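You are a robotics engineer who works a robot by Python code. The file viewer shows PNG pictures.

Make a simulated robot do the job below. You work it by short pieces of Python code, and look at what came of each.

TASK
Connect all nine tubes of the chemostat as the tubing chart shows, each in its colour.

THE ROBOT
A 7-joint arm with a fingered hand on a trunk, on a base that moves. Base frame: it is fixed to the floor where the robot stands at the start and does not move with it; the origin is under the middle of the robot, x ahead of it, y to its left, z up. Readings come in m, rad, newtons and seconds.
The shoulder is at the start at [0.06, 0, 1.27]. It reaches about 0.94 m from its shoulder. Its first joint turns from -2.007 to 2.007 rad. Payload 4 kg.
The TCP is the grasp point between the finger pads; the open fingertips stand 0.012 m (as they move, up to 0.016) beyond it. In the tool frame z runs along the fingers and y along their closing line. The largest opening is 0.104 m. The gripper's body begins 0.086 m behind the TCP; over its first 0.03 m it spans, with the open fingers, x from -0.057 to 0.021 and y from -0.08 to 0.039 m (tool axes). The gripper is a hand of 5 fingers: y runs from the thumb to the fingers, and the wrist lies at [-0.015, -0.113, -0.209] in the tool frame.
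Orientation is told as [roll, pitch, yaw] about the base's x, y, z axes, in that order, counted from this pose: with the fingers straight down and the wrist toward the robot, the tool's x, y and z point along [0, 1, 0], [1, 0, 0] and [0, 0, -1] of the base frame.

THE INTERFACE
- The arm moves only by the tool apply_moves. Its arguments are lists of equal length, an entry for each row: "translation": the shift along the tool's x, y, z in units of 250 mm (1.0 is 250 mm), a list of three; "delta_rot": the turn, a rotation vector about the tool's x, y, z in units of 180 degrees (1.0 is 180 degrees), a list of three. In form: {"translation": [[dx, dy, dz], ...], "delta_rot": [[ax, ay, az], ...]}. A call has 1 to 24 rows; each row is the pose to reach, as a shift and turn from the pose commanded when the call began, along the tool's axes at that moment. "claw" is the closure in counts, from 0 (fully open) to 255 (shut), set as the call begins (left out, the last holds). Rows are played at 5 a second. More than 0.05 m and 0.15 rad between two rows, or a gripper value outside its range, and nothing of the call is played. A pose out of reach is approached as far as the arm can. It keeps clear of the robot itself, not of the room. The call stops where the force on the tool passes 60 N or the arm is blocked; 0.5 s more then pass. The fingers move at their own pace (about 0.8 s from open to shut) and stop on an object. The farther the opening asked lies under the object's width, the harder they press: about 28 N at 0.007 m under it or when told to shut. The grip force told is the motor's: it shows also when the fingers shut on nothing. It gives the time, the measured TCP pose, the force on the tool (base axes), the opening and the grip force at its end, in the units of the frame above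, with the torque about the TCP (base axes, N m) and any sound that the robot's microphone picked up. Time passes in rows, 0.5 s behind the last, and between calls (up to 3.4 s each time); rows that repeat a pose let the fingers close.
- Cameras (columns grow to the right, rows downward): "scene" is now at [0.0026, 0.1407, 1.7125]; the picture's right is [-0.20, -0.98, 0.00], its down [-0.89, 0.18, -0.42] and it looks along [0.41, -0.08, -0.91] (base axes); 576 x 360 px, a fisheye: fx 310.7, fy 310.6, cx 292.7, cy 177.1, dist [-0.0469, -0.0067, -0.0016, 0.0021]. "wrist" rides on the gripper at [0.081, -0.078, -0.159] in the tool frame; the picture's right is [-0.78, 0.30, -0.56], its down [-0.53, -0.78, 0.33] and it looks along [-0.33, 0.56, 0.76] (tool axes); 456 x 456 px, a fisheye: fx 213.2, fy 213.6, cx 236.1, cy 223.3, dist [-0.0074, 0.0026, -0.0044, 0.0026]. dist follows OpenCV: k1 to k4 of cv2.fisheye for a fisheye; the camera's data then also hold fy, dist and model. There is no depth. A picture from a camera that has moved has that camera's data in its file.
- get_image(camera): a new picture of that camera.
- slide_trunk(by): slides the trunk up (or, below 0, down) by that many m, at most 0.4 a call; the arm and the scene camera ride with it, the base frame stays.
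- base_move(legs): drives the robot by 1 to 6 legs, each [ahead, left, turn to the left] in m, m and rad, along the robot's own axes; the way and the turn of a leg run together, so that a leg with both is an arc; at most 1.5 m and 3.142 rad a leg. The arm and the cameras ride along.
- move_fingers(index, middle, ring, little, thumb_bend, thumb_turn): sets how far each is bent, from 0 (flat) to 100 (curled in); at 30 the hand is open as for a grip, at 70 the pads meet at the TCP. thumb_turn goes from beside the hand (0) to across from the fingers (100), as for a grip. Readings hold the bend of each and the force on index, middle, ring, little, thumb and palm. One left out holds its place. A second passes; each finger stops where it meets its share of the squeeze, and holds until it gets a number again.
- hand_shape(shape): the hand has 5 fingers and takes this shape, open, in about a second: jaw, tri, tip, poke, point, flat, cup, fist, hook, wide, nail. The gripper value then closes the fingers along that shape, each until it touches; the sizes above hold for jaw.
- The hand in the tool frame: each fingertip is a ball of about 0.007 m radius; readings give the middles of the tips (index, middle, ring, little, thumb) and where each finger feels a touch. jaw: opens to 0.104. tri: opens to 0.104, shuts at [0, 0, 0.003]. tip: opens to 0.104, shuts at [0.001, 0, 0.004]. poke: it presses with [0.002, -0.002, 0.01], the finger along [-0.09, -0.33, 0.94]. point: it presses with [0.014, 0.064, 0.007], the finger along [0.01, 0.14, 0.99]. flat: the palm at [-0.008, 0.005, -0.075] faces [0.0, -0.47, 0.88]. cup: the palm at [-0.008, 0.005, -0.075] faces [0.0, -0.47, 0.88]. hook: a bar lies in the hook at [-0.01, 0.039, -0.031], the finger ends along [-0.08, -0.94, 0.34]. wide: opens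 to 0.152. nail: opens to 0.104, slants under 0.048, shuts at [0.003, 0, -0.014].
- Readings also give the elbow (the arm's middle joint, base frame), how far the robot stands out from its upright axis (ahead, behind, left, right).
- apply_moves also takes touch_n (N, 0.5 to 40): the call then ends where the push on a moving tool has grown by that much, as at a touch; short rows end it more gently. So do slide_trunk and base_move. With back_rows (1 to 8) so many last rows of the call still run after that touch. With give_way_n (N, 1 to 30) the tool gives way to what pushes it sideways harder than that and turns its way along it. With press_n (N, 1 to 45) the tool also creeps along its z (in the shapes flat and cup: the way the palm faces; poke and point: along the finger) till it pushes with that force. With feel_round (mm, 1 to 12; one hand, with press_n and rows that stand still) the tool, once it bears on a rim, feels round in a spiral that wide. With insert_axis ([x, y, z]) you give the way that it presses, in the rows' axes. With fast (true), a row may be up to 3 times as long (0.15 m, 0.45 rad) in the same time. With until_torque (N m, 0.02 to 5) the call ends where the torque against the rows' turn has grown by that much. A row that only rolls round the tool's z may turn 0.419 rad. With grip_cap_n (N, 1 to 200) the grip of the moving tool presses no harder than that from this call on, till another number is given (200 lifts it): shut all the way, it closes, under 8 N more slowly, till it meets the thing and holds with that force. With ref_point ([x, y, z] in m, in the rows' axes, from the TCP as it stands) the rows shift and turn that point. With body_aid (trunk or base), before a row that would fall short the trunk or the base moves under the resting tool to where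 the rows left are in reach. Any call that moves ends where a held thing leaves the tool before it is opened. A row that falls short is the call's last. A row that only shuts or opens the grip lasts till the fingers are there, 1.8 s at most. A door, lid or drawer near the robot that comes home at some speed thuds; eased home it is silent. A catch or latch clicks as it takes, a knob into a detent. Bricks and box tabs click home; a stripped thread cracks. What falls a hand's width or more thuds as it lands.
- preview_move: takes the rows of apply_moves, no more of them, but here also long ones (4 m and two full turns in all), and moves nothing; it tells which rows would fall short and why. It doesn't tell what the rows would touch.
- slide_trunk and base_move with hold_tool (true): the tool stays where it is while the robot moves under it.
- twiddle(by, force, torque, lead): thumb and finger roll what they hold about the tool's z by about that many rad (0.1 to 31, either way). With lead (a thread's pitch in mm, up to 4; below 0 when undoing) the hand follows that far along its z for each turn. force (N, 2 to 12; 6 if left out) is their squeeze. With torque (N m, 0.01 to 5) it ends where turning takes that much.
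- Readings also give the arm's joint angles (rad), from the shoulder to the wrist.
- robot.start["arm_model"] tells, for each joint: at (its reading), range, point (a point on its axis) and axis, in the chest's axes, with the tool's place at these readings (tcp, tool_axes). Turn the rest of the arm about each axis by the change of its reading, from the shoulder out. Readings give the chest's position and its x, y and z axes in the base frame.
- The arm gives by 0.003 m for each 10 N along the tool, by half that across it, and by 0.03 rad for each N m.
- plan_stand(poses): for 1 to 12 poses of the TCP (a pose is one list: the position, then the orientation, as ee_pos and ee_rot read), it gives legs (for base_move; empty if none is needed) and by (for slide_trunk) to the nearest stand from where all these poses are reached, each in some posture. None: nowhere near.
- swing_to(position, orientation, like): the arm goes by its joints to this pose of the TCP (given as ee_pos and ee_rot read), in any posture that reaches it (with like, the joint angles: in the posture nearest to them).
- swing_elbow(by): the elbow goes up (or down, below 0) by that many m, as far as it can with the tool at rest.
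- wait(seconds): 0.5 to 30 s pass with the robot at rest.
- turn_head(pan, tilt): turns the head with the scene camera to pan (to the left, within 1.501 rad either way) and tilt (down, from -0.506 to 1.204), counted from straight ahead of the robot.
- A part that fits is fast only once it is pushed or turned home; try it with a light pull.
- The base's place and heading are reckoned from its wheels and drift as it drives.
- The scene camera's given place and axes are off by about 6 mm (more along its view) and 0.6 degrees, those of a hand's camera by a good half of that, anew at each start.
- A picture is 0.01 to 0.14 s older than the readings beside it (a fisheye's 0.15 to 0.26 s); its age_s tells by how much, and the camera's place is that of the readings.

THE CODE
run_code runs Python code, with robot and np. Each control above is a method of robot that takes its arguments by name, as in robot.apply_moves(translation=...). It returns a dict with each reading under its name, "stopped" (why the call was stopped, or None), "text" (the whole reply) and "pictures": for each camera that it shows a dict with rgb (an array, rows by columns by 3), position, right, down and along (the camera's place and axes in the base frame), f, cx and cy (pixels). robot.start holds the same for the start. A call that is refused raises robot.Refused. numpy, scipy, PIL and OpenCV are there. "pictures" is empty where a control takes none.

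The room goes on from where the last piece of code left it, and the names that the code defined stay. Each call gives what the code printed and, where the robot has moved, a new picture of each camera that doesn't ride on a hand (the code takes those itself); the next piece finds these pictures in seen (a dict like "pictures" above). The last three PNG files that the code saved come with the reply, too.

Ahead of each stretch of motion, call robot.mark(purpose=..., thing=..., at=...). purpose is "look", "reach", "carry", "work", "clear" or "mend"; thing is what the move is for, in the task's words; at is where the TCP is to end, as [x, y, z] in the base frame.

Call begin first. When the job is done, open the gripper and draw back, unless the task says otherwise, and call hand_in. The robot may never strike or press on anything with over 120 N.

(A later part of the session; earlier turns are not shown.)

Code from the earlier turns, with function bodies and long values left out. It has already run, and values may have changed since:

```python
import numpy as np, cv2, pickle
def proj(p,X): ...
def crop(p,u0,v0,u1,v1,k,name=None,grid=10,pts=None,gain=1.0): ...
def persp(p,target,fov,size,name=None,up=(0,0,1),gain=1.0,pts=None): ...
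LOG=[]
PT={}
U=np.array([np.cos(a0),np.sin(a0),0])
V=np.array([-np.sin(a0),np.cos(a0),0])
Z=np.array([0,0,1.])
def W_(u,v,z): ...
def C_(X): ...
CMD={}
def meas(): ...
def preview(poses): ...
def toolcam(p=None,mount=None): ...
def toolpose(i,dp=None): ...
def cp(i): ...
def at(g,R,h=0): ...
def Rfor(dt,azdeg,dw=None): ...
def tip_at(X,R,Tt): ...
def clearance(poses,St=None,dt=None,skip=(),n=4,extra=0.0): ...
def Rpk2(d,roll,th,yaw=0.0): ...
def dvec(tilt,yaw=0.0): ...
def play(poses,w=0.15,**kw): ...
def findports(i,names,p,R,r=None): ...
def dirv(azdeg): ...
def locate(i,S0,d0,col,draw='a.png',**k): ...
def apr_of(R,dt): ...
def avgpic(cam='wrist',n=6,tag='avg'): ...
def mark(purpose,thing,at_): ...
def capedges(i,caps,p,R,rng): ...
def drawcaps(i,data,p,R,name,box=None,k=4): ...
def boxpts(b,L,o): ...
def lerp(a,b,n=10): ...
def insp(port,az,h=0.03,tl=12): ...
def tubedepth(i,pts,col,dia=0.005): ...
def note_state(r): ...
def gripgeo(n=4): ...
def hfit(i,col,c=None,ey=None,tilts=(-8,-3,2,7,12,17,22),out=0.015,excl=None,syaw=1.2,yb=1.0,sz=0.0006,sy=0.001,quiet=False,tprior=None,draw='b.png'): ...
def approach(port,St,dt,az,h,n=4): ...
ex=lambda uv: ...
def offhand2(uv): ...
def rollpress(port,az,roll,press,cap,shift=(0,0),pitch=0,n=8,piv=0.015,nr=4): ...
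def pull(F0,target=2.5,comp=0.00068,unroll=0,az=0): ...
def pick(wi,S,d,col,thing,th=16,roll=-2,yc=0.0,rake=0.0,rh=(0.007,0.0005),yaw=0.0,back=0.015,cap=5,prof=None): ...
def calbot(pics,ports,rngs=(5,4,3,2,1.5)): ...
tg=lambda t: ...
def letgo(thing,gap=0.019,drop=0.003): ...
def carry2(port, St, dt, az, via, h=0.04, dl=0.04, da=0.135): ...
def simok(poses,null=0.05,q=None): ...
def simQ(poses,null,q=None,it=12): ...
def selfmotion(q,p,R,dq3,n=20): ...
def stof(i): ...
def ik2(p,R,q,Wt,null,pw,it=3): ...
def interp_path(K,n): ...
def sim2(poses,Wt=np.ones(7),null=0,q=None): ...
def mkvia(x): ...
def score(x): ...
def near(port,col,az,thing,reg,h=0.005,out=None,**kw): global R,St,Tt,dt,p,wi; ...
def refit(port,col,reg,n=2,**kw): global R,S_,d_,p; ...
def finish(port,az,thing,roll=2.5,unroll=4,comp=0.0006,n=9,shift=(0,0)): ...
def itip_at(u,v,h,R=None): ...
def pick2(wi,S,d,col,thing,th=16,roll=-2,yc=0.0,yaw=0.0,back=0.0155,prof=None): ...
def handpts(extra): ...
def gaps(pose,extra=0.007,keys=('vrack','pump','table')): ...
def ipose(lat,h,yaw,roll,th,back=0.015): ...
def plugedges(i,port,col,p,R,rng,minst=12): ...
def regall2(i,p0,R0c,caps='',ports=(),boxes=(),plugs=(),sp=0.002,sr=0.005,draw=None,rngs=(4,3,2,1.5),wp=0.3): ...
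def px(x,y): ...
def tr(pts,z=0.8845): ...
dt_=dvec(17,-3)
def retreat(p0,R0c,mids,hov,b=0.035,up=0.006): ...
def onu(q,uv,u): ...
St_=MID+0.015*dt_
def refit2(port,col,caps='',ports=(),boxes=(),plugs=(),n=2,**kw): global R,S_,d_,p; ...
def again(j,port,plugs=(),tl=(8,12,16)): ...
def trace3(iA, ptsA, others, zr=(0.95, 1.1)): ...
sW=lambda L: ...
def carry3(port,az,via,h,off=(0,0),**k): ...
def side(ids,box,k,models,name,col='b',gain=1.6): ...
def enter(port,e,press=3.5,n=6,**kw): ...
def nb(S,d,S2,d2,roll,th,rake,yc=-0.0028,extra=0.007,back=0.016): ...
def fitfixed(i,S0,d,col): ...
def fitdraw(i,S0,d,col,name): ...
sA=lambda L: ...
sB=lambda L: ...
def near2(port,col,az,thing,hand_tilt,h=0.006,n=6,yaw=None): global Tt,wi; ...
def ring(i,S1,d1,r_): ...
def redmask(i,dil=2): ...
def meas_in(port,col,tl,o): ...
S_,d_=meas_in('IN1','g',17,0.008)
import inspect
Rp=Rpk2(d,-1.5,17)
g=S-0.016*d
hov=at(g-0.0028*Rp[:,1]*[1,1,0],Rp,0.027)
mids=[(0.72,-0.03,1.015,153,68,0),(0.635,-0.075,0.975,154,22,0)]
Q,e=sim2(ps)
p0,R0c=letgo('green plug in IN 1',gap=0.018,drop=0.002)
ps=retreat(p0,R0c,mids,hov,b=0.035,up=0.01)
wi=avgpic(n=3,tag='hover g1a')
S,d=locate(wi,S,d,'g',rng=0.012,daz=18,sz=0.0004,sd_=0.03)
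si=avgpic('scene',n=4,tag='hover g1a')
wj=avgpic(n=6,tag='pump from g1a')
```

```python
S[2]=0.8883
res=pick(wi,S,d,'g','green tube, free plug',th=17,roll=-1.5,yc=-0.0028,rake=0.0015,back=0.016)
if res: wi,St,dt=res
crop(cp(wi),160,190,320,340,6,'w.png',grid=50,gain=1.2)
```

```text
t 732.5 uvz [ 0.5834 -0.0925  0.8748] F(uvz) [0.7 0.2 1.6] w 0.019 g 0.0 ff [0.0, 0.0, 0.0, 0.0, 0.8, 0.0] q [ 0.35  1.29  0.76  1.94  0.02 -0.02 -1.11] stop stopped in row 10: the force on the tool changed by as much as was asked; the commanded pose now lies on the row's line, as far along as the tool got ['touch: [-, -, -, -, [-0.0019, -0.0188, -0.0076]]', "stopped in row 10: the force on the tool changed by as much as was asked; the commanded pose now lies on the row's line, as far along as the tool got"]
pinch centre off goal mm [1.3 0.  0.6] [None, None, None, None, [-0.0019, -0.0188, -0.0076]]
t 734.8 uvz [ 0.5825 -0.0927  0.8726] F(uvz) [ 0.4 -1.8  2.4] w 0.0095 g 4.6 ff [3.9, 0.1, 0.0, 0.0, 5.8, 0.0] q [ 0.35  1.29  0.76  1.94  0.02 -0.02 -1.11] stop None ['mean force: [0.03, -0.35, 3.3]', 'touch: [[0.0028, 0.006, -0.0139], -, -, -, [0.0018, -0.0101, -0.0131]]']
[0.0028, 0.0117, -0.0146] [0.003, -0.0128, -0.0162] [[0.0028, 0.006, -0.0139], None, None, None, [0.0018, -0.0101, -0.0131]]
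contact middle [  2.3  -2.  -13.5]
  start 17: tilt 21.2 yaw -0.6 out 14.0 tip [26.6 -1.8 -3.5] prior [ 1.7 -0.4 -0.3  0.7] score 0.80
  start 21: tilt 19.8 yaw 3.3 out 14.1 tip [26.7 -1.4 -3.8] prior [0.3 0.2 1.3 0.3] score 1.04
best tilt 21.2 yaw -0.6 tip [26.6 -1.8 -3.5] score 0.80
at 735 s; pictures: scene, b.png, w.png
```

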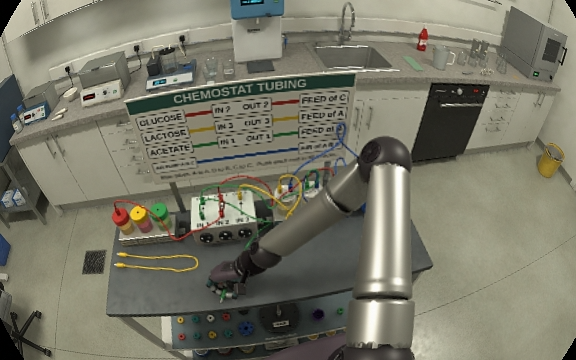

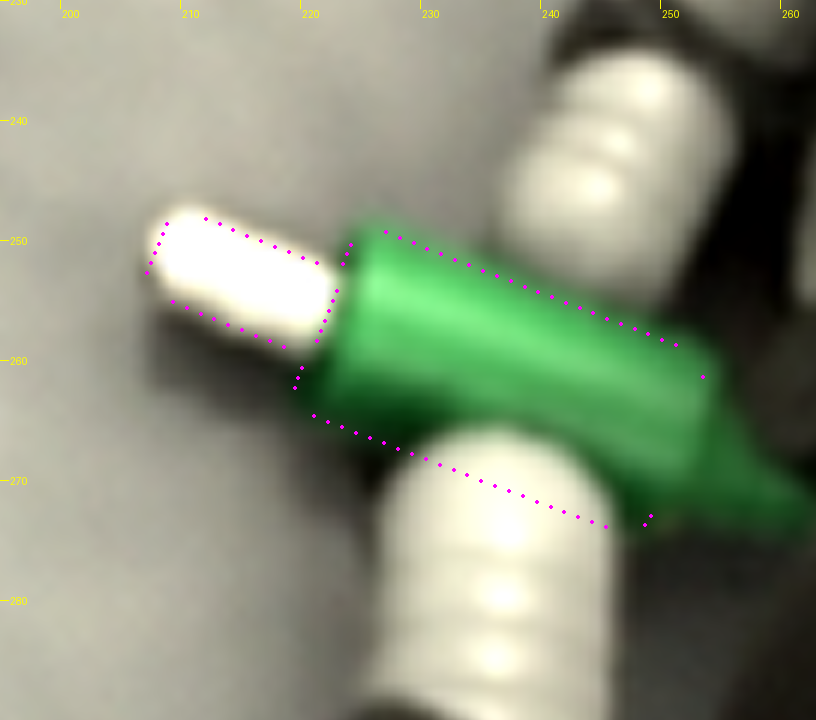

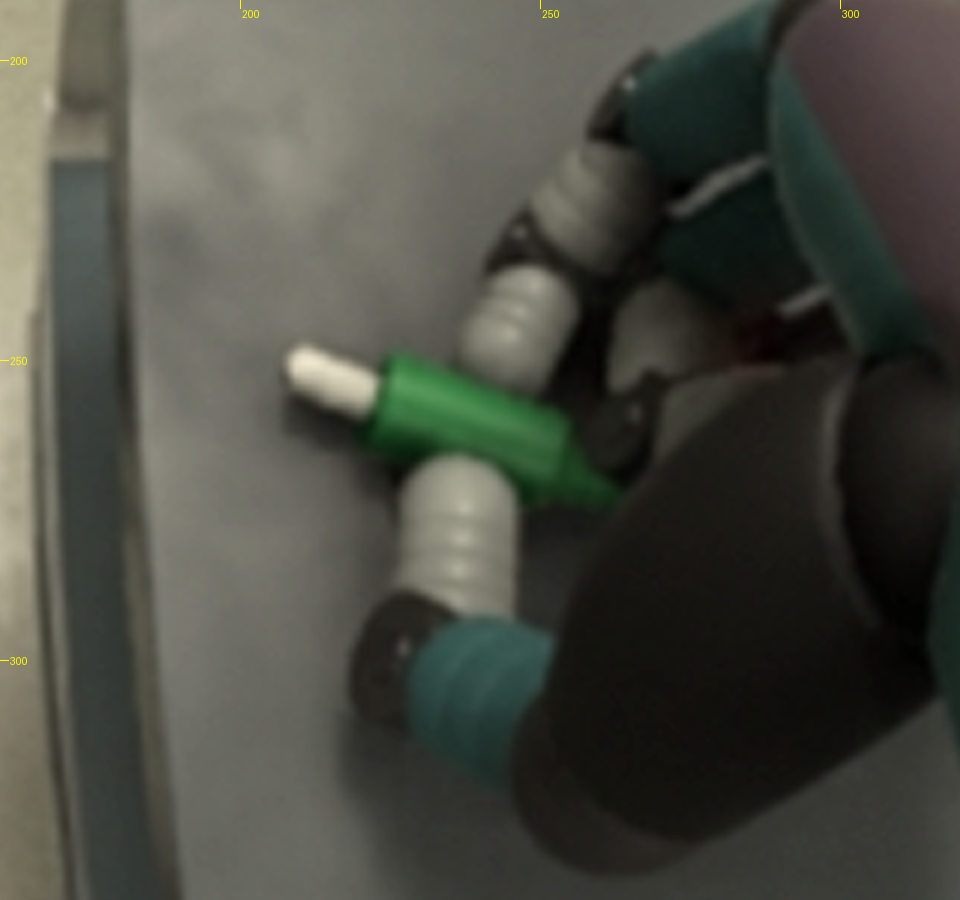

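```python
import linecache
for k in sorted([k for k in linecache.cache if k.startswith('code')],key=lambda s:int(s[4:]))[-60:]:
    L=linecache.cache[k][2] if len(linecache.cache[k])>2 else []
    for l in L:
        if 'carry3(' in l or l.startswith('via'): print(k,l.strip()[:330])
AZ=10
via=[(0.08,0.584,-0.09,0.893,153,1,0),(0.3,0.60,-0.02,0.95,162,10,0),(0.55,0.65,0.07,1.04,178,42,0),(0.8,0.76,0.085,1.092,188,78,0)]
poses=carry3('ACE',AZ,via,h=0.045,dl=0.042,da=0.135); print(len(poses))
clearance(poses,St_,dt_,n=6); Q,e=sim2(poses); print(np.round(Q[::3],2),e); preview(poses)
for p_,R_ in poses[-9:]: print(np.round(C_(p_+R_@(St_+0.012*dt_)),3))
clearance([insp('ACE',AZ,-0.012)],n=5)
```

```text
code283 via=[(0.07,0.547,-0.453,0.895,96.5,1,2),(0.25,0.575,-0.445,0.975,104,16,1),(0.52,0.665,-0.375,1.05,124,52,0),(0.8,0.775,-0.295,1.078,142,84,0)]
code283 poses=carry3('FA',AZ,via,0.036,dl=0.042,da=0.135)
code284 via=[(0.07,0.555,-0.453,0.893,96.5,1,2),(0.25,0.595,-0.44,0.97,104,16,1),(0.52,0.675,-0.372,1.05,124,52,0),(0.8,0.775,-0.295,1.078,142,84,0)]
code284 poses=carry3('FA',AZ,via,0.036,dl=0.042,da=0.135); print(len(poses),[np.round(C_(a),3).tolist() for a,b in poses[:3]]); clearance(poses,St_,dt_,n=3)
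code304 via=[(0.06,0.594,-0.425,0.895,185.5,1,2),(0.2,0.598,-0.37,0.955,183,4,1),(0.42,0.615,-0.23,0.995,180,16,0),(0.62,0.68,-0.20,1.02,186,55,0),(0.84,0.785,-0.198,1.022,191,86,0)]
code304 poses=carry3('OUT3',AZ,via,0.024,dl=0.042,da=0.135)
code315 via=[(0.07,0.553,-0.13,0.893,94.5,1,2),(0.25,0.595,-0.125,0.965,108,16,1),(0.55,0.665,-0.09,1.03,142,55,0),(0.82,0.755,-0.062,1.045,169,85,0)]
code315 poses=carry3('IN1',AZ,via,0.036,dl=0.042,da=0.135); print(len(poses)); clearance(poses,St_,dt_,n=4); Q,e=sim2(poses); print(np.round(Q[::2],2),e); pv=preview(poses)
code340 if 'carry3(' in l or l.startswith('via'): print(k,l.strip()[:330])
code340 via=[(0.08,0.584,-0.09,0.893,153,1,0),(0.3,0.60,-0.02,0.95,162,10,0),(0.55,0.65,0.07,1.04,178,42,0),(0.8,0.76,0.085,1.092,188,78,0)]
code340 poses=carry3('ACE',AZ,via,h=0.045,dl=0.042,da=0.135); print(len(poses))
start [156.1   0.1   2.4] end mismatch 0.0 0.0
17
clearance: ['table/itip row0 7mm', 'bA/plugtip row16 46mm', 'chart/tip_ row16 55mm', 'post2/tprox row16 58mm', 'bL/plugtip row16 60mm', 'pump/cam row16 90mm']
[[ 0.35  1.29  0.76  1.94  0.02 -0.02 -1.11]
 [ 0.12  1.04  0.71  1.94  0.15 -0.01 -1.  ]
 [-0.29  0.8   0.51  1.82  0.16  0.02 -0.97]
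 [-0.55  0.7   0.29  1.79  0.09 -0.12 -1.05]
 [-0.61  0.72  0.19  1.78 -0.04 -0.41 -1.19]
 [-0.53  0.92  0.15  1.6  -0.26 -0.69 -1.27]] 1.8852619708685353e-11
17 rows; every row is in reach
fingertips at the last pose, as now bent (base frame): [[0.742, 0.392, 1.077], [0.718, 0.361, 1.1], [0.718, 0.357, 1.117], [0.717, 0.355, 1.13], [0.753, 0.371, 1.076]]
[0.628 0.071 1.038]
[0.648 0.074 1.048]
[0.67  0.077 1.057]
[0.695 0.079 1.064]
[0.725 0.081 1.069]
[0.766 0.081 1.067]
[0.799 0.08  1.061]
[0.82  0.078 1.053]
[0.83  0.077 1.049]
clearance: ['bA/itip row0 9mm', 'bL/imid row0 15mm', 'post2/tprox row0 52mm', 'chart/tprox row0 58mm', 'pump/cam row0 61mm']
at 735 s; pictures: scene
```

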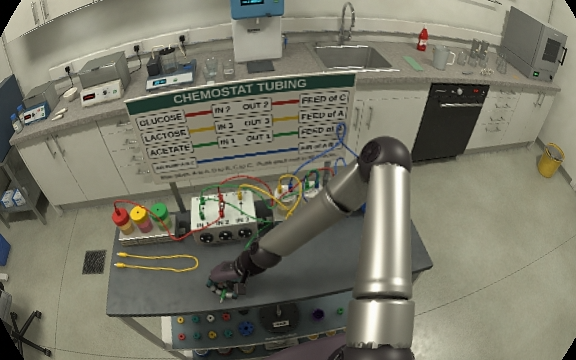

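```python
for via in ([(0.08,0.584,-0.09,0.893,157,1,2),(0.3,0.61,-0.03,0.955,170,12,1),(0.55,0.665,0.06,1.04,186,44,0),(0.8,0.765,0.085,1.09,190,80,0)],
            [(0.08,0.584,-0.09,0.893,157,1,2),(0.3,0.61,-0.03,0.955,165,16,1),(0.55,0.665,0.06,1.04,180,46,0),(0.8,0.765,0.085,1.09,189,80,0)],
            [(0.08,0.584,-0.09,0.893,157,1,2),(0.3,0.62,-0.04,0.955,168,14,5),(0.55,0.67,0.06,1.04,184,44,5),(0.8,0.765,0.085,1.09,190,80,0)]):
    poses=carry3('ACE',AZ,via,h=0.045,dl=0.042,da=0.135); print(len(poses)); Q,e=sim2(poses); print(np.round(Q[:,5],2))
```

```text
start [156.1   0.1   2.4] end mismatch 0.0 0.0
17
[-0.02 -0.01  0.03  0.09  0.13  0.13  0.11  0.06  0.   -0.09 -0.19 -0.3  -0.42 -0.53 -0.64 -0.69 -0.71 -0.7 ]
start [156.1   0.1   2.4] end mismatch 0.0 0.0
17
[-0.02 -0.01  0.01 -0.01 -0.03 -0.03 -0.05 -0.07 -0.11 -0.18 -0.26 -0.35 -0.45 -0.55 -0.65 -0.7  -0.71 -0.71]
start [156.1   0.1   2.4] end mismatch 0.0 0.0
17
[-0.02 -0.01  0.02  0.04  0.05  0.05  0.03  0.01 -0.04 -0.11 -0.2  -0.3  -0.41 -0.53 -0.63 -0.68 -0.69 -0.68]
at 735 s; pictures: none, as the robot has not moved
```

```python
via=[(0.08,0.584,-0.09,0.893,157,1,2),(0.3,0.61,-0.03,0.955,165,16,1),(0.55,0.665,0.06,1.04,180,46,0),(0.8,0.765,0.085,1.09,189,80,0)]
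poses=carry3('ACE',AZ,via,h=0.042,dl=0.042,da=0.135); clearance(poses,St_,dt_,n=3)
mark('carry','green tube to ACETATE',insp('ACE',AZ,-0.012)[0])
r=play(poses,claw=255,grip_cap_n=13,w=0.7)
wi=avgpic(n=4,tag='ACE hover'); crop(cp(wi),100,100,340,360,4,'w.png',grid=50,gain=1.1)
St,dt=hfit(wi,'g',*gripgeo(2),tilts=(-30,-18,-6,2,10,18,26,34))
si=avgpic('scene',n=4,tag='ACE hover'); crop(cp(si),100,160,400,330,3,'a.png',grid=20,gain=1.2)
```

```text
start [156.1   0.1   2.4] end mismatch 0.0 0.0
clearance: ['table/plug row0 10mm', 'bA/plugtip row16 43mm', 'chart/tip_ row16 55mm']
t 738.7 uvz [0.8455 0.0811 1.0716] F(uvz) [ 0.1 -0.1  0.1] w 0.009 g 6.3 ff [5.1, 0.0, 0.1, 0.0, 5.1, 0.0] q [-0.45  1.01  0.2   1.51 -0.33 -0.71 -1.32] stop None ['touch: [[0.0037, 0.0064, -0.0145], -, -, -, [0.0022, -0.0068, -0.0153]]']
   err mm [ 1.5 -0.  -0.2] mrad [-5.1  4.  -3.4]
  start -30: tilt -30.8 yaw 2.6 out 18.1 tip [ 28.5  -1.7 -28.9] prior [-0.7  0.2  0.1  0. ] score 1.70
  start -18: tilt -11.2 yaw 1.0 out 15.1 tip [ 29.2  -1.4 -18.6] prior [ 0.4  0.3 -0.1  0. ] score 0.78
  start -6: tilt -11.2 yaw 1.0 out 15.0 tip [ 29.2  -1.4 -18.5] prior [ 0.5  0.3 -0.1  0. ] score 0.79
  start 2: tilt -11.1 yaw 1.1 out 15.1 tip [ 29.2  -1.4 -18.5] prior [ 0.4  0.3 -0.1  0. ] score 0.79
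  start 10: tilt 12.9 yaw -0.8 out 13.7 tip [27.7 -2.6 -7.8] prior [ 0.  -0.  -0.3  0. ] score 1.62
  start 18: tilt 26.1 yaw -0.6 out 16.0 tip [27.9 -0.3 -1.4] prior [ 2.3 -0.6  0.5  0. ] score 1.66
  start 26: tilt 23.1 yaw 0.3 out 16.1 tip [28.5 -1.2 -2.5] prior [ 1.  -0.1  1.1  0. ] score 1.61
  start 34: tilt 43.3 yaw -3.1 out 15.2 tip [22.2 -5.   5.1] prior [-1.1  0.3 -0.9  0. ] score 1.74
best tilt -11.2 yaw 1.0 tip [ 29.2  -1.4 -18.6] score 0.78
at 743 s; pictures: scene, w.png, b.png, a.png
```

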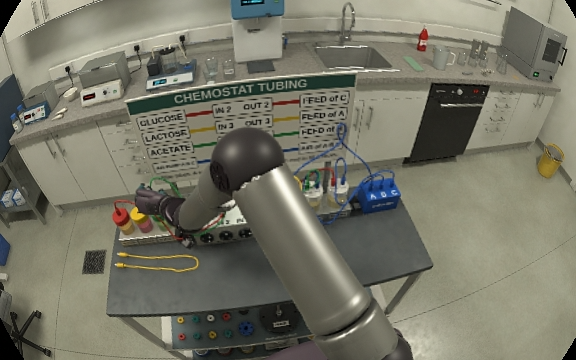

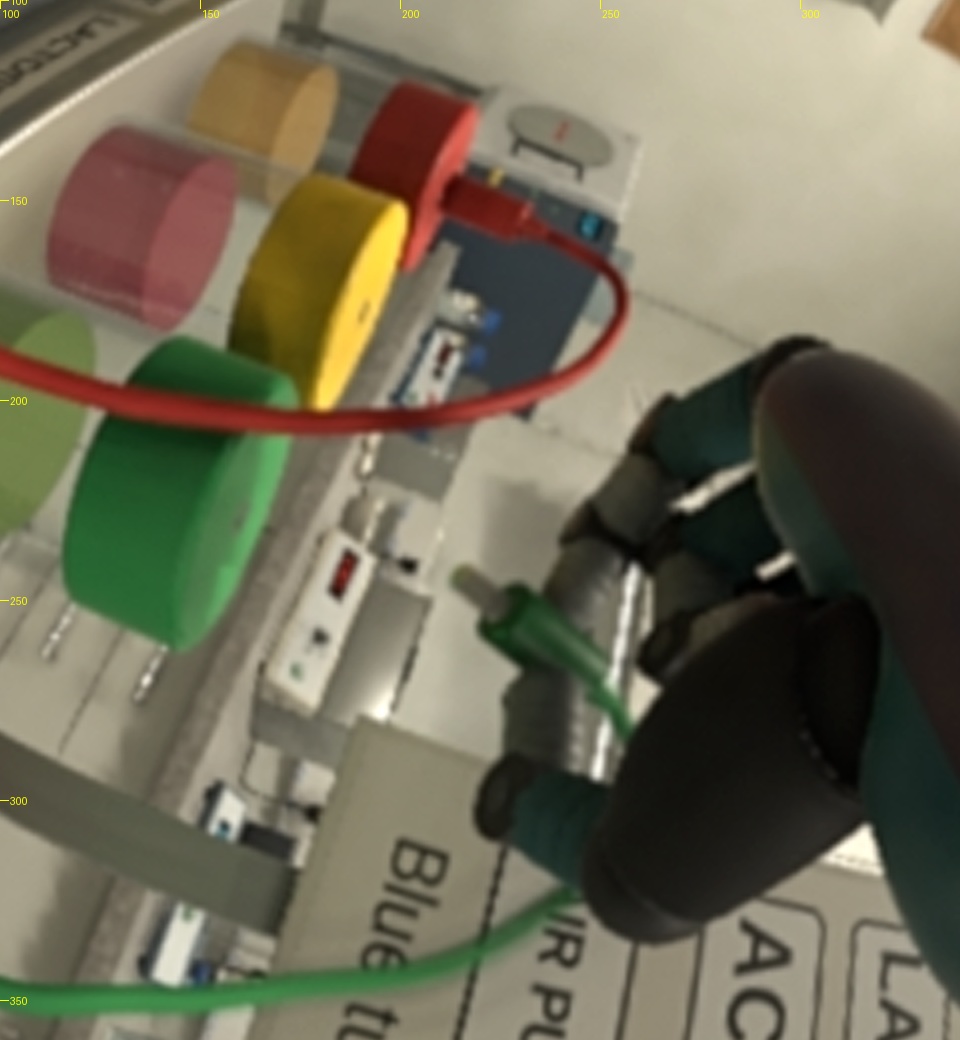

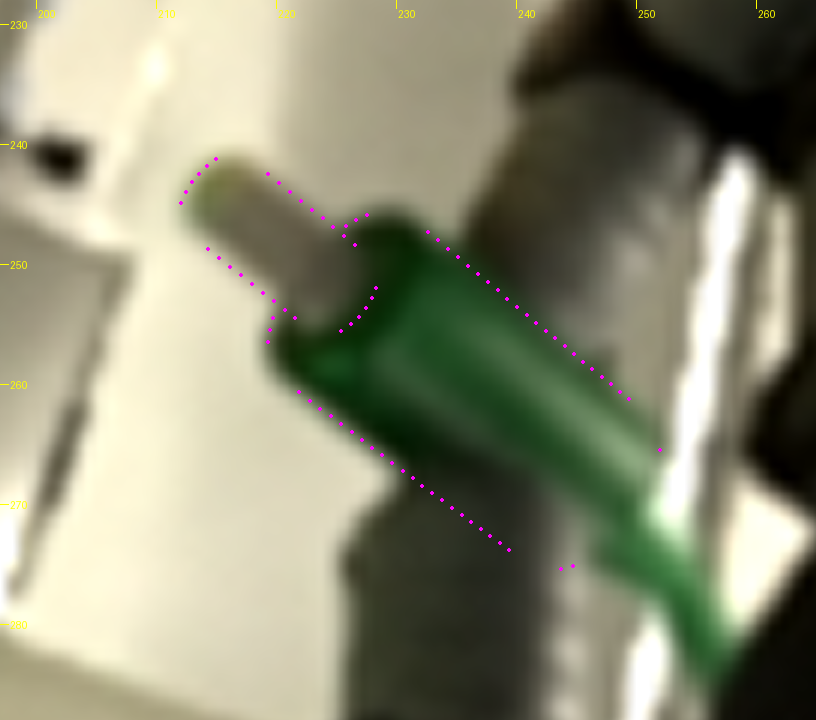

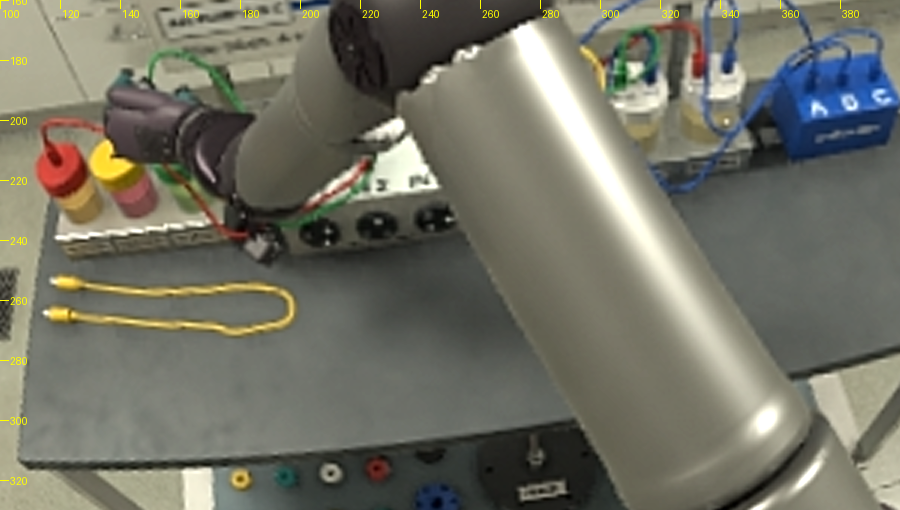

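```python
p,R=regall2(wi,CMD['p'],CMD['R'],'GLE',(),[],[('GLU','r')],draw='a.png')
print('tip-port',C_(p+R@(St+0.012*dt)-PT['ACE'])*1000,C_(R@dt))
for az in (10,0,-8):
  for ht in (-11,-6,0):
    print(az,ht,end=' '); clearance([tip_at(PT['ACE']-0.012*Z,Rfor(dvec(ht,1),az),St+0.012*dt)],n=5)
crop(cp(wi),0,0,456,456,2,'w.png',grid=50,gain=1.1)
obs=findports(wi,['ACE','LAC'],p,R); print(obs,{k:proj(toolcam(LOG[wi]),(PT[k]-p)@R) for k in ['ACE','LAC']})
```

```text
regall2 shift [ 1.   0.5 -2.5] mrad [ 3.  -5.8 11.2] sd [0.26 0.26 0.13] cost 0.49 n 142 {}
tip-port [-9.3459 -0.0347 42.9217] [-0.4749 -0.0146 -0.8799]
10 -11 clearance: ['table/cam row0 3mm', 'bA/idip row0 5mm', 'bL/ipip row0 10mm', 'pump/cam row0 30mm', 'post2/tprox row0 54mm']
10 -6 clearance: ['bA/idip row0 6mm', 'bL/ipip row0 10mm', 'table/cam row0 15mm', 'pump/cam row0 37mm', 'post2/tprox row0 52mm']
10 0 clearance: ['bA/idip row0 6mm', 'bL/ipip row0 10mm', 'table/cam row0 31mm', 'pump/cam row0 43mm', 'post2/tprox row0 49mm']
0 -11 clearance: ['bL/ipip row0 3mm', 'table/cam row0 3mm', 'bA/idip row0 5mm', 'pump/cam row0 49mm', 'post2/tprox row0 60mm']
0 -6 clearance: ['bL/ipip row0 4mm', 'bA/idip row0 6mm', 'table/cam row0 15mm', 'pump/fl1 row0 54mm', 'post2/tprox row0 58mm']
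0 0 clearance: ['bL/ipip row0 6mm', 'bA/idip row0 6mm', 'table/cam row0 31mm', 'post2/tprox row0 55mm', 'chart/itip row0 56mm']
-8 -11 clearance: ['bL/ipip row0 1mm', 'table/cam row0 3mm', 'bA/idip row0 5mm', 'bG/ipip row0 56mm', 'chart/itip row0 59mm']
-8 -6 clearance: ['bL/ipip row0 3mm', 'bA/idip row0 6mm', 'table/cam row0 15mm', 'bG/ipip row0 57mm', 'chart/itip row0 57mm']
-8 0 clearance: ['bL/ipip row0 5mm', 'bA/idip row0 6mm', 'table/cam row0 31mm', 'chart/itip row0 54mm', 'bG/ipip row0 57mm']
{'ACE': array([159.4663, 230.3796]), 'LAC': array([190.3679, 178.4243])} {'ACE': array([[160.4831, 229.4039]]), 'LAC': array([[190.8529, 178.1401]])}
at 743 s; pictures: a.png, w.png
```

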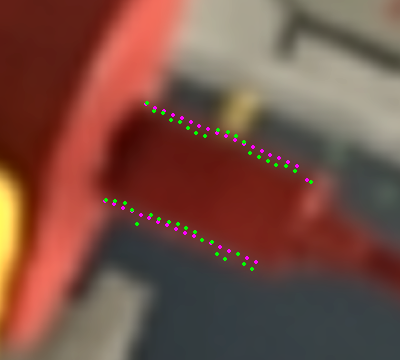

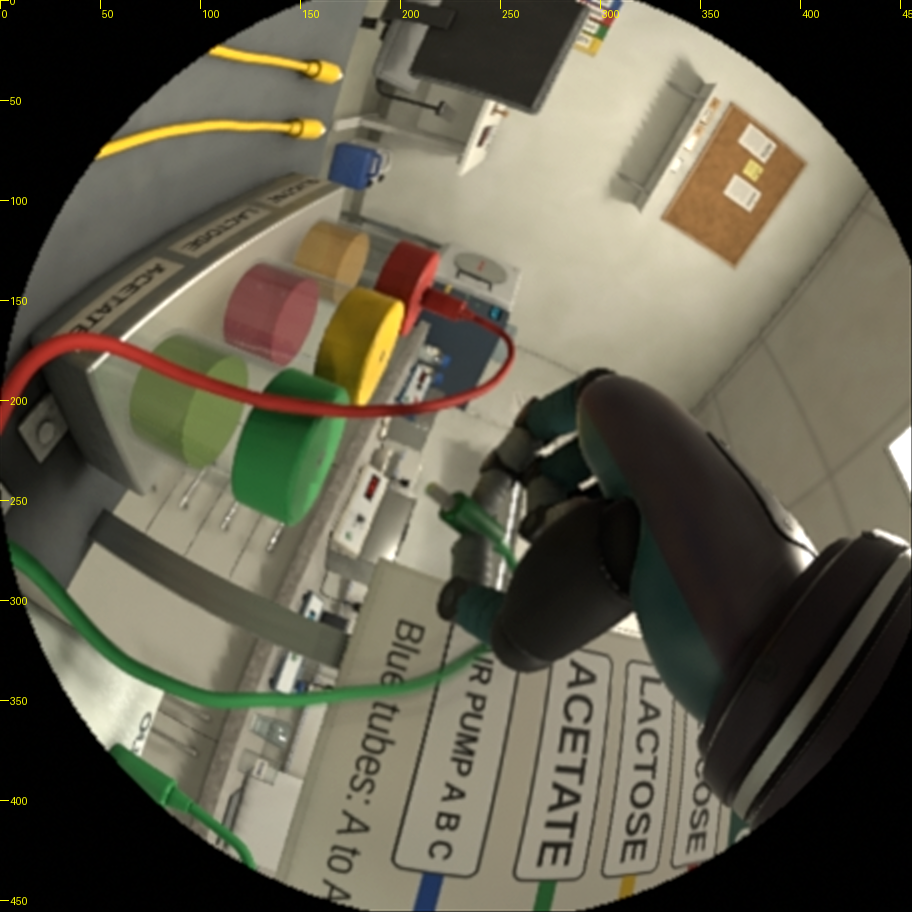

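```python
AZ=13
r=near2('ACE','g',AZ,'green tube into ACETATE',-4,h=0.006)
LM=('GLE',(),[],[('GLU','r')])
refit2('ACE','g',*LM)
```

```text
clearance: ['bA/idip row7 14mm', 'bL/ipip row7 17mm', 'table/cam row7 28mm', 'pump/cam row7 33mm']
plug dir [-0.1222 -0.0279 -0.9921]
t 744.5 uvz [0.8447 0.0819 1.0437] F(uvz) [0.2 0.3 0.2] w 0.0087 g 6.4 ff [4.7, 0.0, 0.0, 0.1, 4.7, 0.1] q [-0.5   1.22  0.12  1.44 -0.35 -1.13 -1.57] stop None ['touch: [[0.0043, 0.0064, -0.0135], -, -, -, [0.0032, -0.0068, -0.0139]]']
   err mm [-0.5 -0.8  3.7] mrad [-0.4  2.9 -6.8]
regall2 shift [-0.5  0.3  2.6] mrad [ 3.9 -7.1  4.1] sd [0.24 0.41 0.22] cost 0.67 n 84 {}
[  3.4  -0.2 -14.3] [0.028 0.997 0.068]
  start -15: tilt -22.0 yaw 1.9 out 15.4 tip [ 28.9  -1.2 -23.5] prior [-0.7  0.8  0.8  0. ] score 0.97
  start -11: tilt -22.0 yaw 1.9 out 15.5 tip [ 29.   -1.2 -23.5] prior [-0.7  0.7  0.8  0. ] score 0.96
  start -8: tilt -22.0 yaw 1.8 out 15.4 tip [ 28.9  -1.2 -23.5] prior [-0.7  0.8  0.7  0. ] score 0.92
best tilt -22.0 yaw 1.8 tip [ 28.9  -1.2 -23.5] score 0.92
tip-port [-5.0609 -0.5493  8.3444] [-0.2973 -0.0521 -0.9534]
at 747 s; pictures: scene, w.png, a.png, b.png
```

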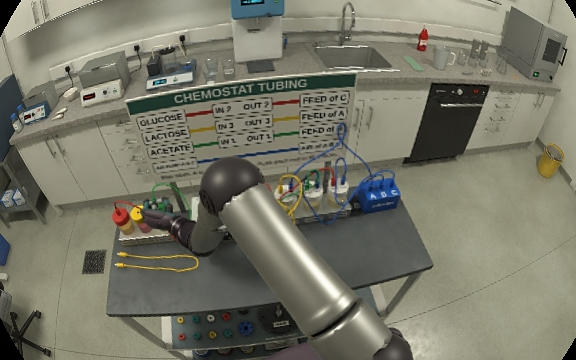

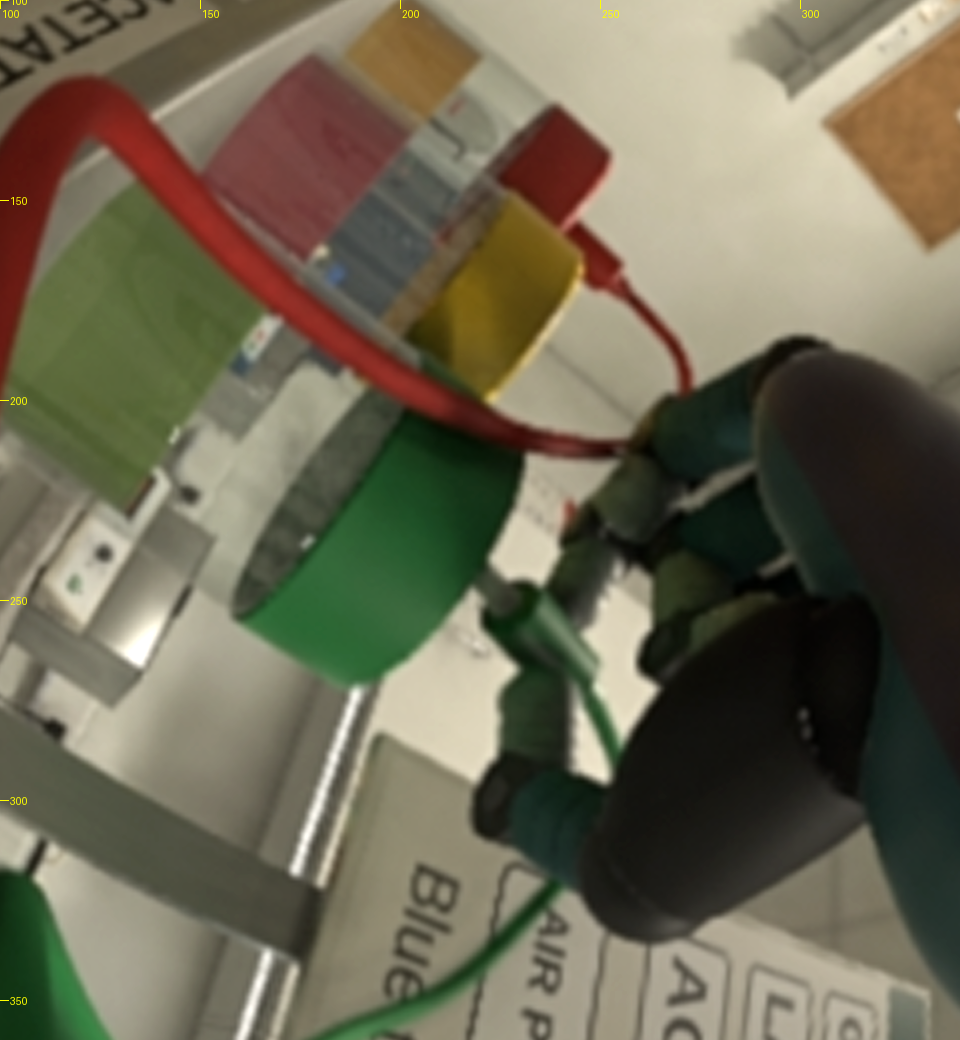

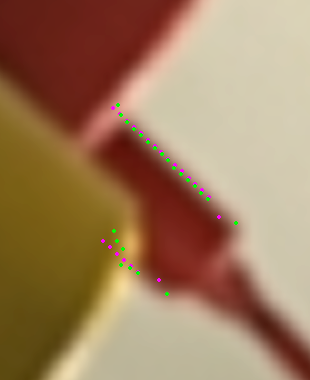

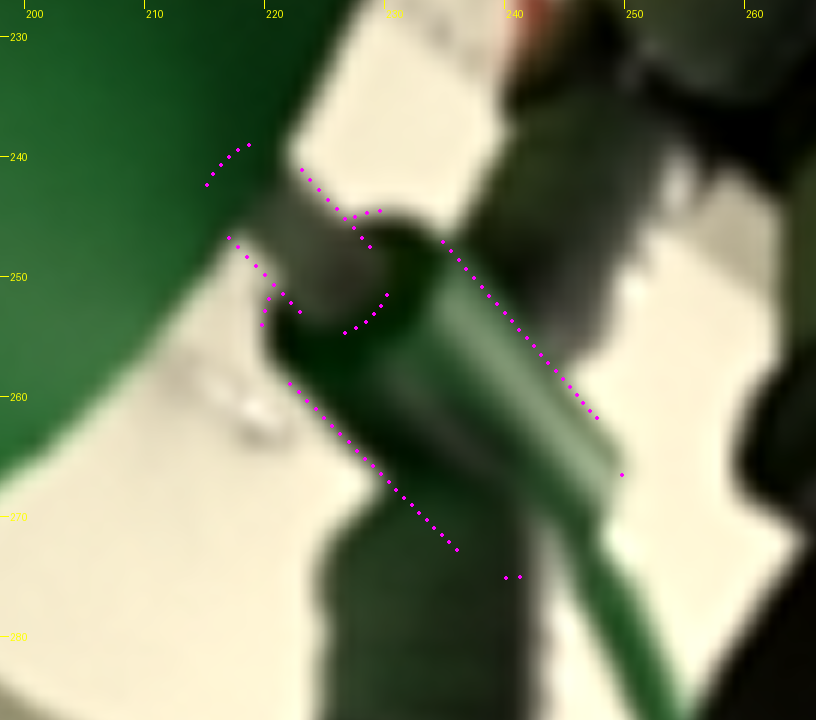

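```python
St,dt=S_,d_; Tt=St+0.012*dt; cpin=St-0.0154*dt
p0,R0c=CMD['p'].copy(),CMD['R'].copy(); print(C_(p-p0)*1000, C_(meas()[0]-p0)*1000)
sh=0.0053*U+0.0006*V
r=play([(p0+f*sh-h*Z,R0c) for f,h in ((0.6,0.0018),(1,0.004))],w=0)
wi=avgpic(n=5,tag='ACE near2')
p,R=regall2(wi,CMD['p']+0.002*Z,CMD['R'],*LM,draw=None)
c_,e_=gripgeo(1); print(np.round(c_*1000,1),e_)
S_,d_=hfit(wi,'g',np.array([0.0034,-0.0002,-0.0143]),np.array([0.028,0.997,0.068]),tilts=(-28,-22,-17),out=0.0154,excl=lambda uv:(uv[:,0]<219)|(uv[:,1]<243))
print('tip-port',C_(p+R@(S_+0.012*d_)-PT['ACE'])*1000,C_(R@d_),'unmoved',C_(p+R@Tt-PT['ACE'])*1000)
side([wi-1,wi],(206,230,264,286),14,[(St,dt)],'a.png',col='g',gain=1.4)
```

```text
[-0.4593  0.318   2.5853] [-0.46   -0.7932  3.6611]
t 747.8 uvz [0.849  0.0832 1.0402] F(uvz) [ 0.  -0.2  0.9] w 0.0087 g 5.7 ff [4.8, 0.0, 0.1, 0.1, 4.9, 0.0] q [-0.5   1.23  0.12  1.42 -0.35 -1.12 -1.56] stop None ['touch: [[0.0038, 0.0073, -0.014], -, -, -, [0.0027, -0.0067, -0.014]]']
   err mm [-1.4 -0.1  4.2] mrad [-0.4  2.9 -6.8]
regall2 shift [-0.7  1.7  3.4] mrad [ 1.1 -1.9 11.1] sd [0.28 0.45 0.22] cost 0.87 n 83 {}
[  3.3   0.3 -14. ] [0.0281 0.9973 0.0684]
  start -28: tilt -22.6 yaw 2.7 out 15.9 tip [ 29.2  -0.7 -24.1] prior [-0.6  0.5  1.4  0. ] score 0.76
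  start -22: tilt -22.7 yaw 2.6 out 15.9 tip [ 29.3  -0.8 -24.1] prior [-0.6  0.5  1.3  0. ] score 0.77
  start -17: tilt -22.6 yaw 2.7 out 15.8 tip [ 29.2  -0.7 -24. ] prior [-0.6  0.5  1.4  0. ] score 0.76
best tilt -22.6 yaw 2.7 tip [ 29.2  -0.7 -24.1] score 0.76
tip-port [-0.7649  1.5734  6.9592] [-0.3153 -0.0446 -0.9479] unmoved [-0.0822  1.2493  7.3045]
at 748 s; pictures: scene, b.png, a.png
```

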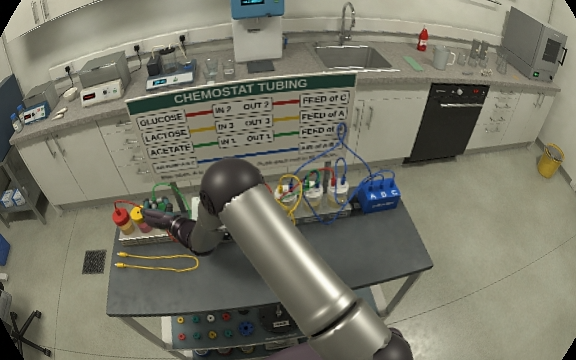

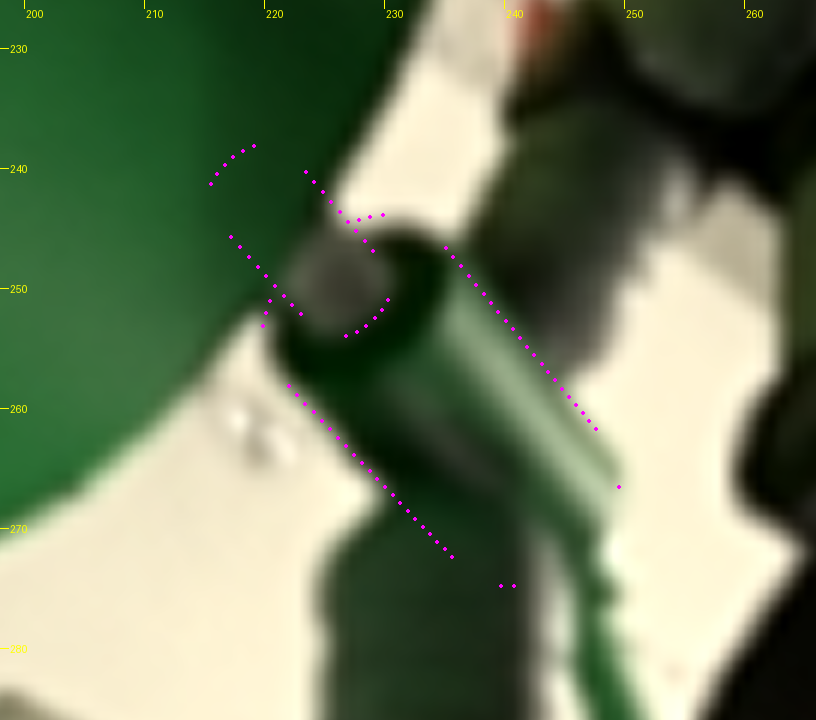

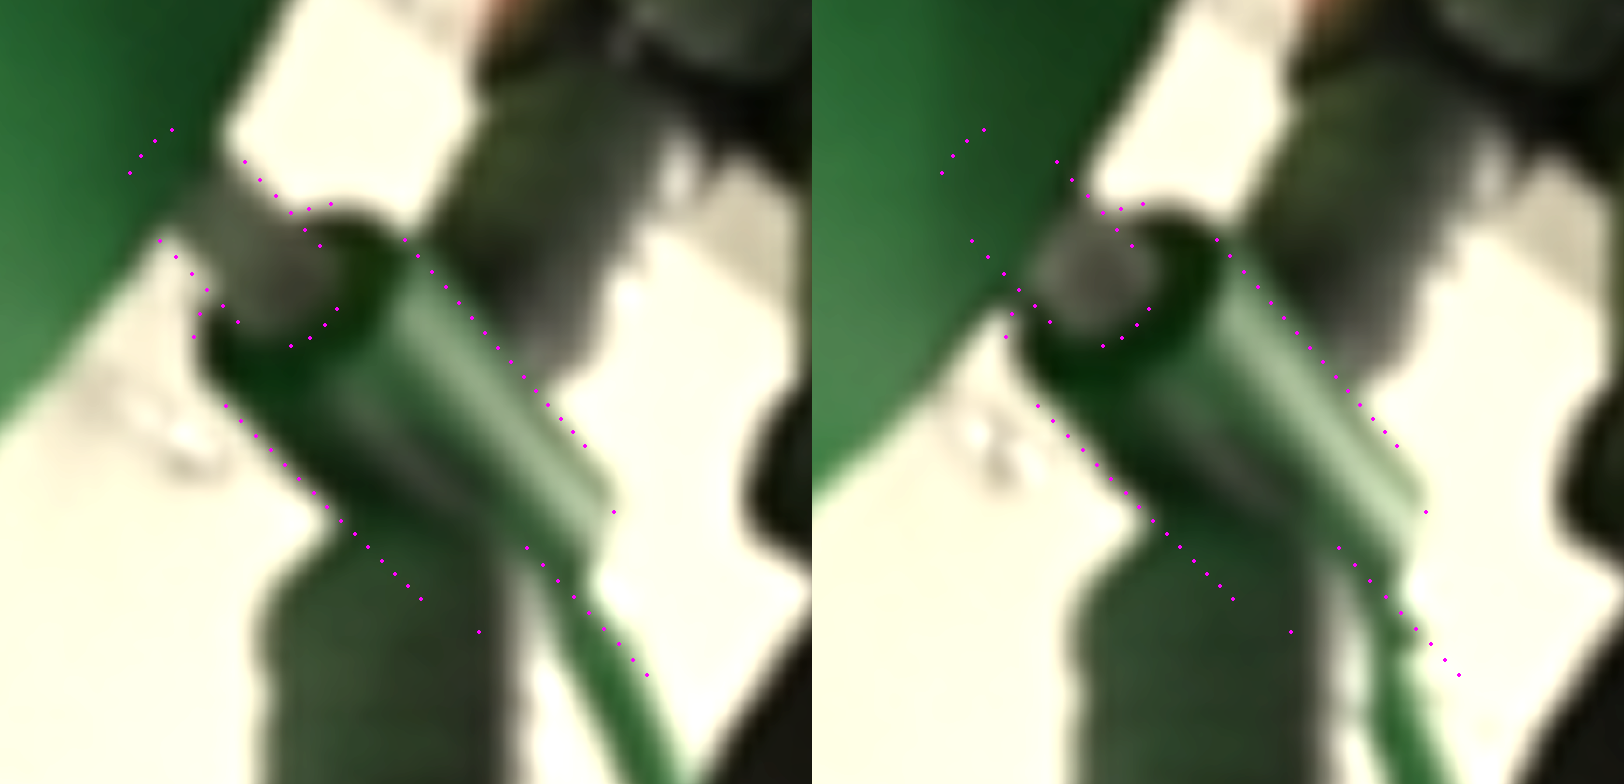

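```python
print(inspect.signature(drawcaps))
for j,nm in ((wi-1,'a.png'),(wi,'b.png')):
    pm,Rm=toolpose(j)[:2]
    pj,Rj=regall2(j,pm,Rm,'GLE',(),[],[],sr=0.004)
    print('tip',np.round(C_(pj+Rj@Tt-PT['ACE'])*1000,1),'by toolpose',np.round(C_(pm+Rm@Tt-PT['ACE'])*1000,1))
    dat=capedges(j,'GLE',pj,Rj,1.5); drawcaps(j,dat,pj,Rj,nm,box=(140,115,270,285),k=6)
```

```text
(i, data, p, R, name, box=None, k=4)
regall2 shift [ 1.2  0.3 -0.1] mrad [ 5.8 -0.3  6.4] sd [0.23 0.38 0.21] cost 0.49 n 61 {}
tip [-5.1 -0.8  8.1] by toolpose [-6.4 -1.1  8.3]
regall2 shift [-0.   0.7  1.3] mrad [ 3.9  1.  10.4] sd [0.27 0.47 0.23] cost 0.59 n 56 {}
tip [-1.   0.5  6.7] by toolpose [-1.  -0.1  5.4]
at 748 s; pictures: a.png, b.png
```

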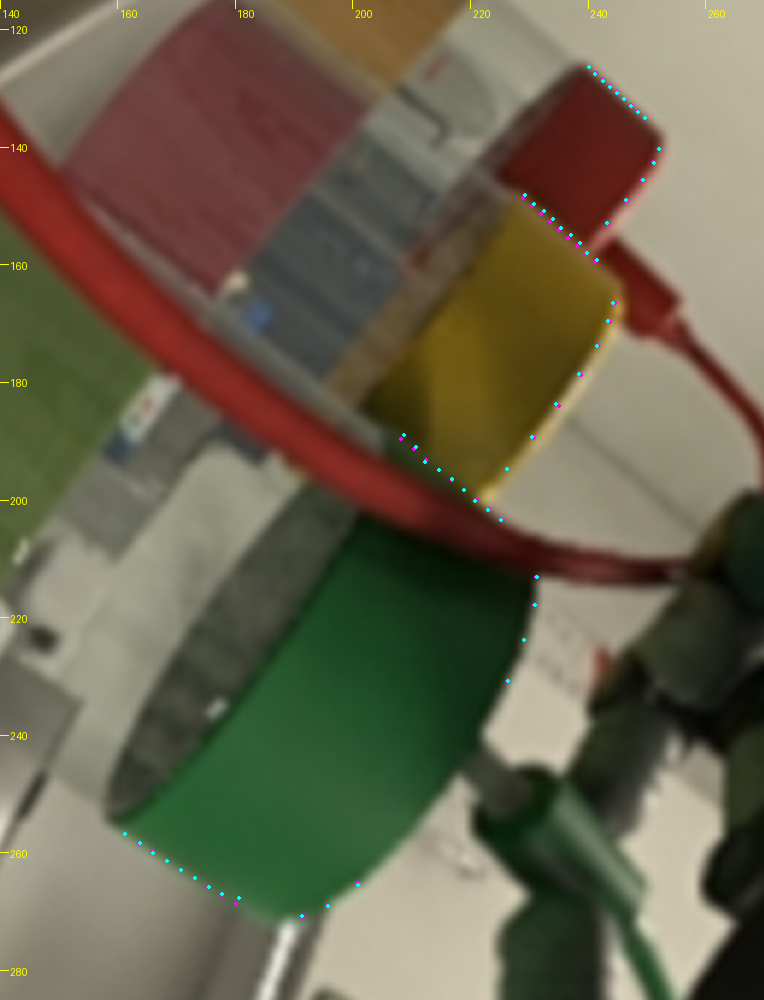

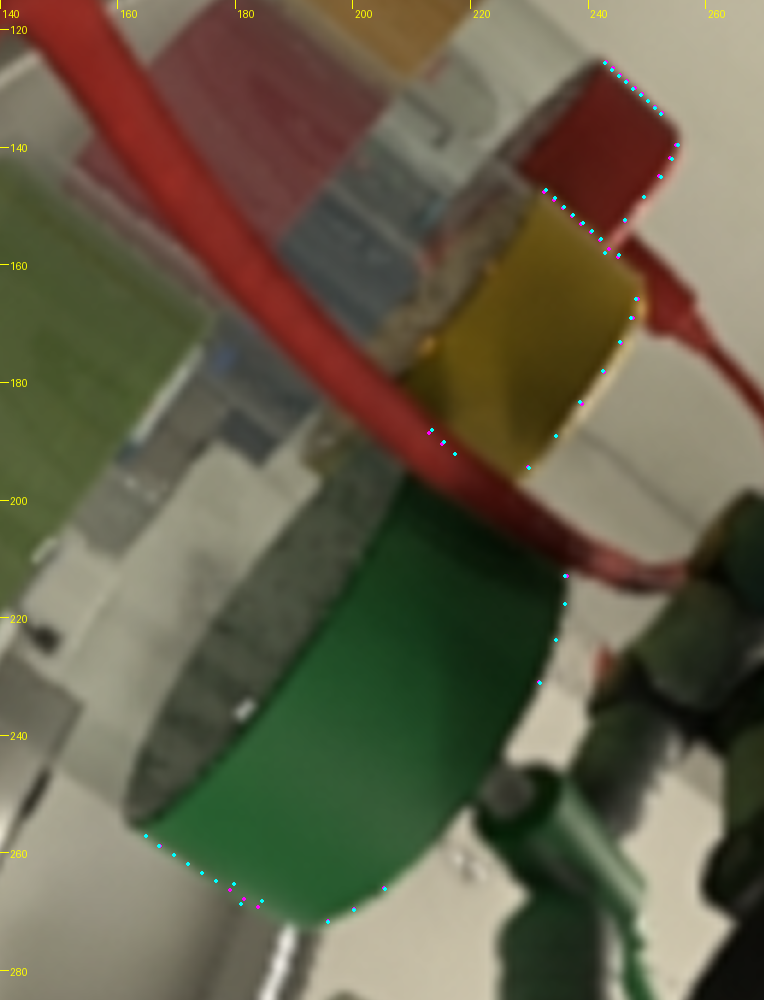

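```python
dep=enter('ACE',np.array([-0.0013,0.0005,0.0053]),press=2.5,n=5,claw=255,grip_cap_n=8)
wi=avgpic(n=4,tag='ACE set')
p,R=regall2(wi,*toolpose(wi)[:2],'GLE',(),[],[],sr=0.004)
print('tip',np.round(C_(p+R@Tt-PT['ACE'])*1000,1),'grip',np.round(C_(p+R@cpin-PT['ACE'])*1000,1))
side([wi-1,wi],(206,230,264,286),14,[(St,dt)],'a.png',col='g',gain=1.4); crop(cp(wi),100,100,340,360,4,'w.png',grid=50,gain=1.1)
```

```text
t 749.6 uvz [0.8517 0.0822 1.0319] F(uvz) [0.3 0.7 3.5] w 0.0079 g 7.8 ff [7.8, 0.0, 0.0, 0.1, 7.3, 0.1] q [-0.5   1.25  0.11  1.4  -0.35 -1.12 -1.56] stop None ['mean force: [-0.04, 0.85, 2.92]', 'touch: [[0.0026, 0.006, -0.0131], -, -, -, [0.0004, -0.0075, -0.0118]]']
depth by readings 3.0 mm [0.0033, 0.0102, -0.0123] [0.0032, -0.0133, -0.0157] None
regall2 shift [1.1 0.2 0.9] mrad [ 0.6 -0.   8.1] sd [0.24 0.49 0.32] cost 0.66 n 56 {}
tip [ 1.9 -1.2 -1.5] grip [10.3  0.2 24.5]
at 750 s; pictures: scene, a.png, w.png
```

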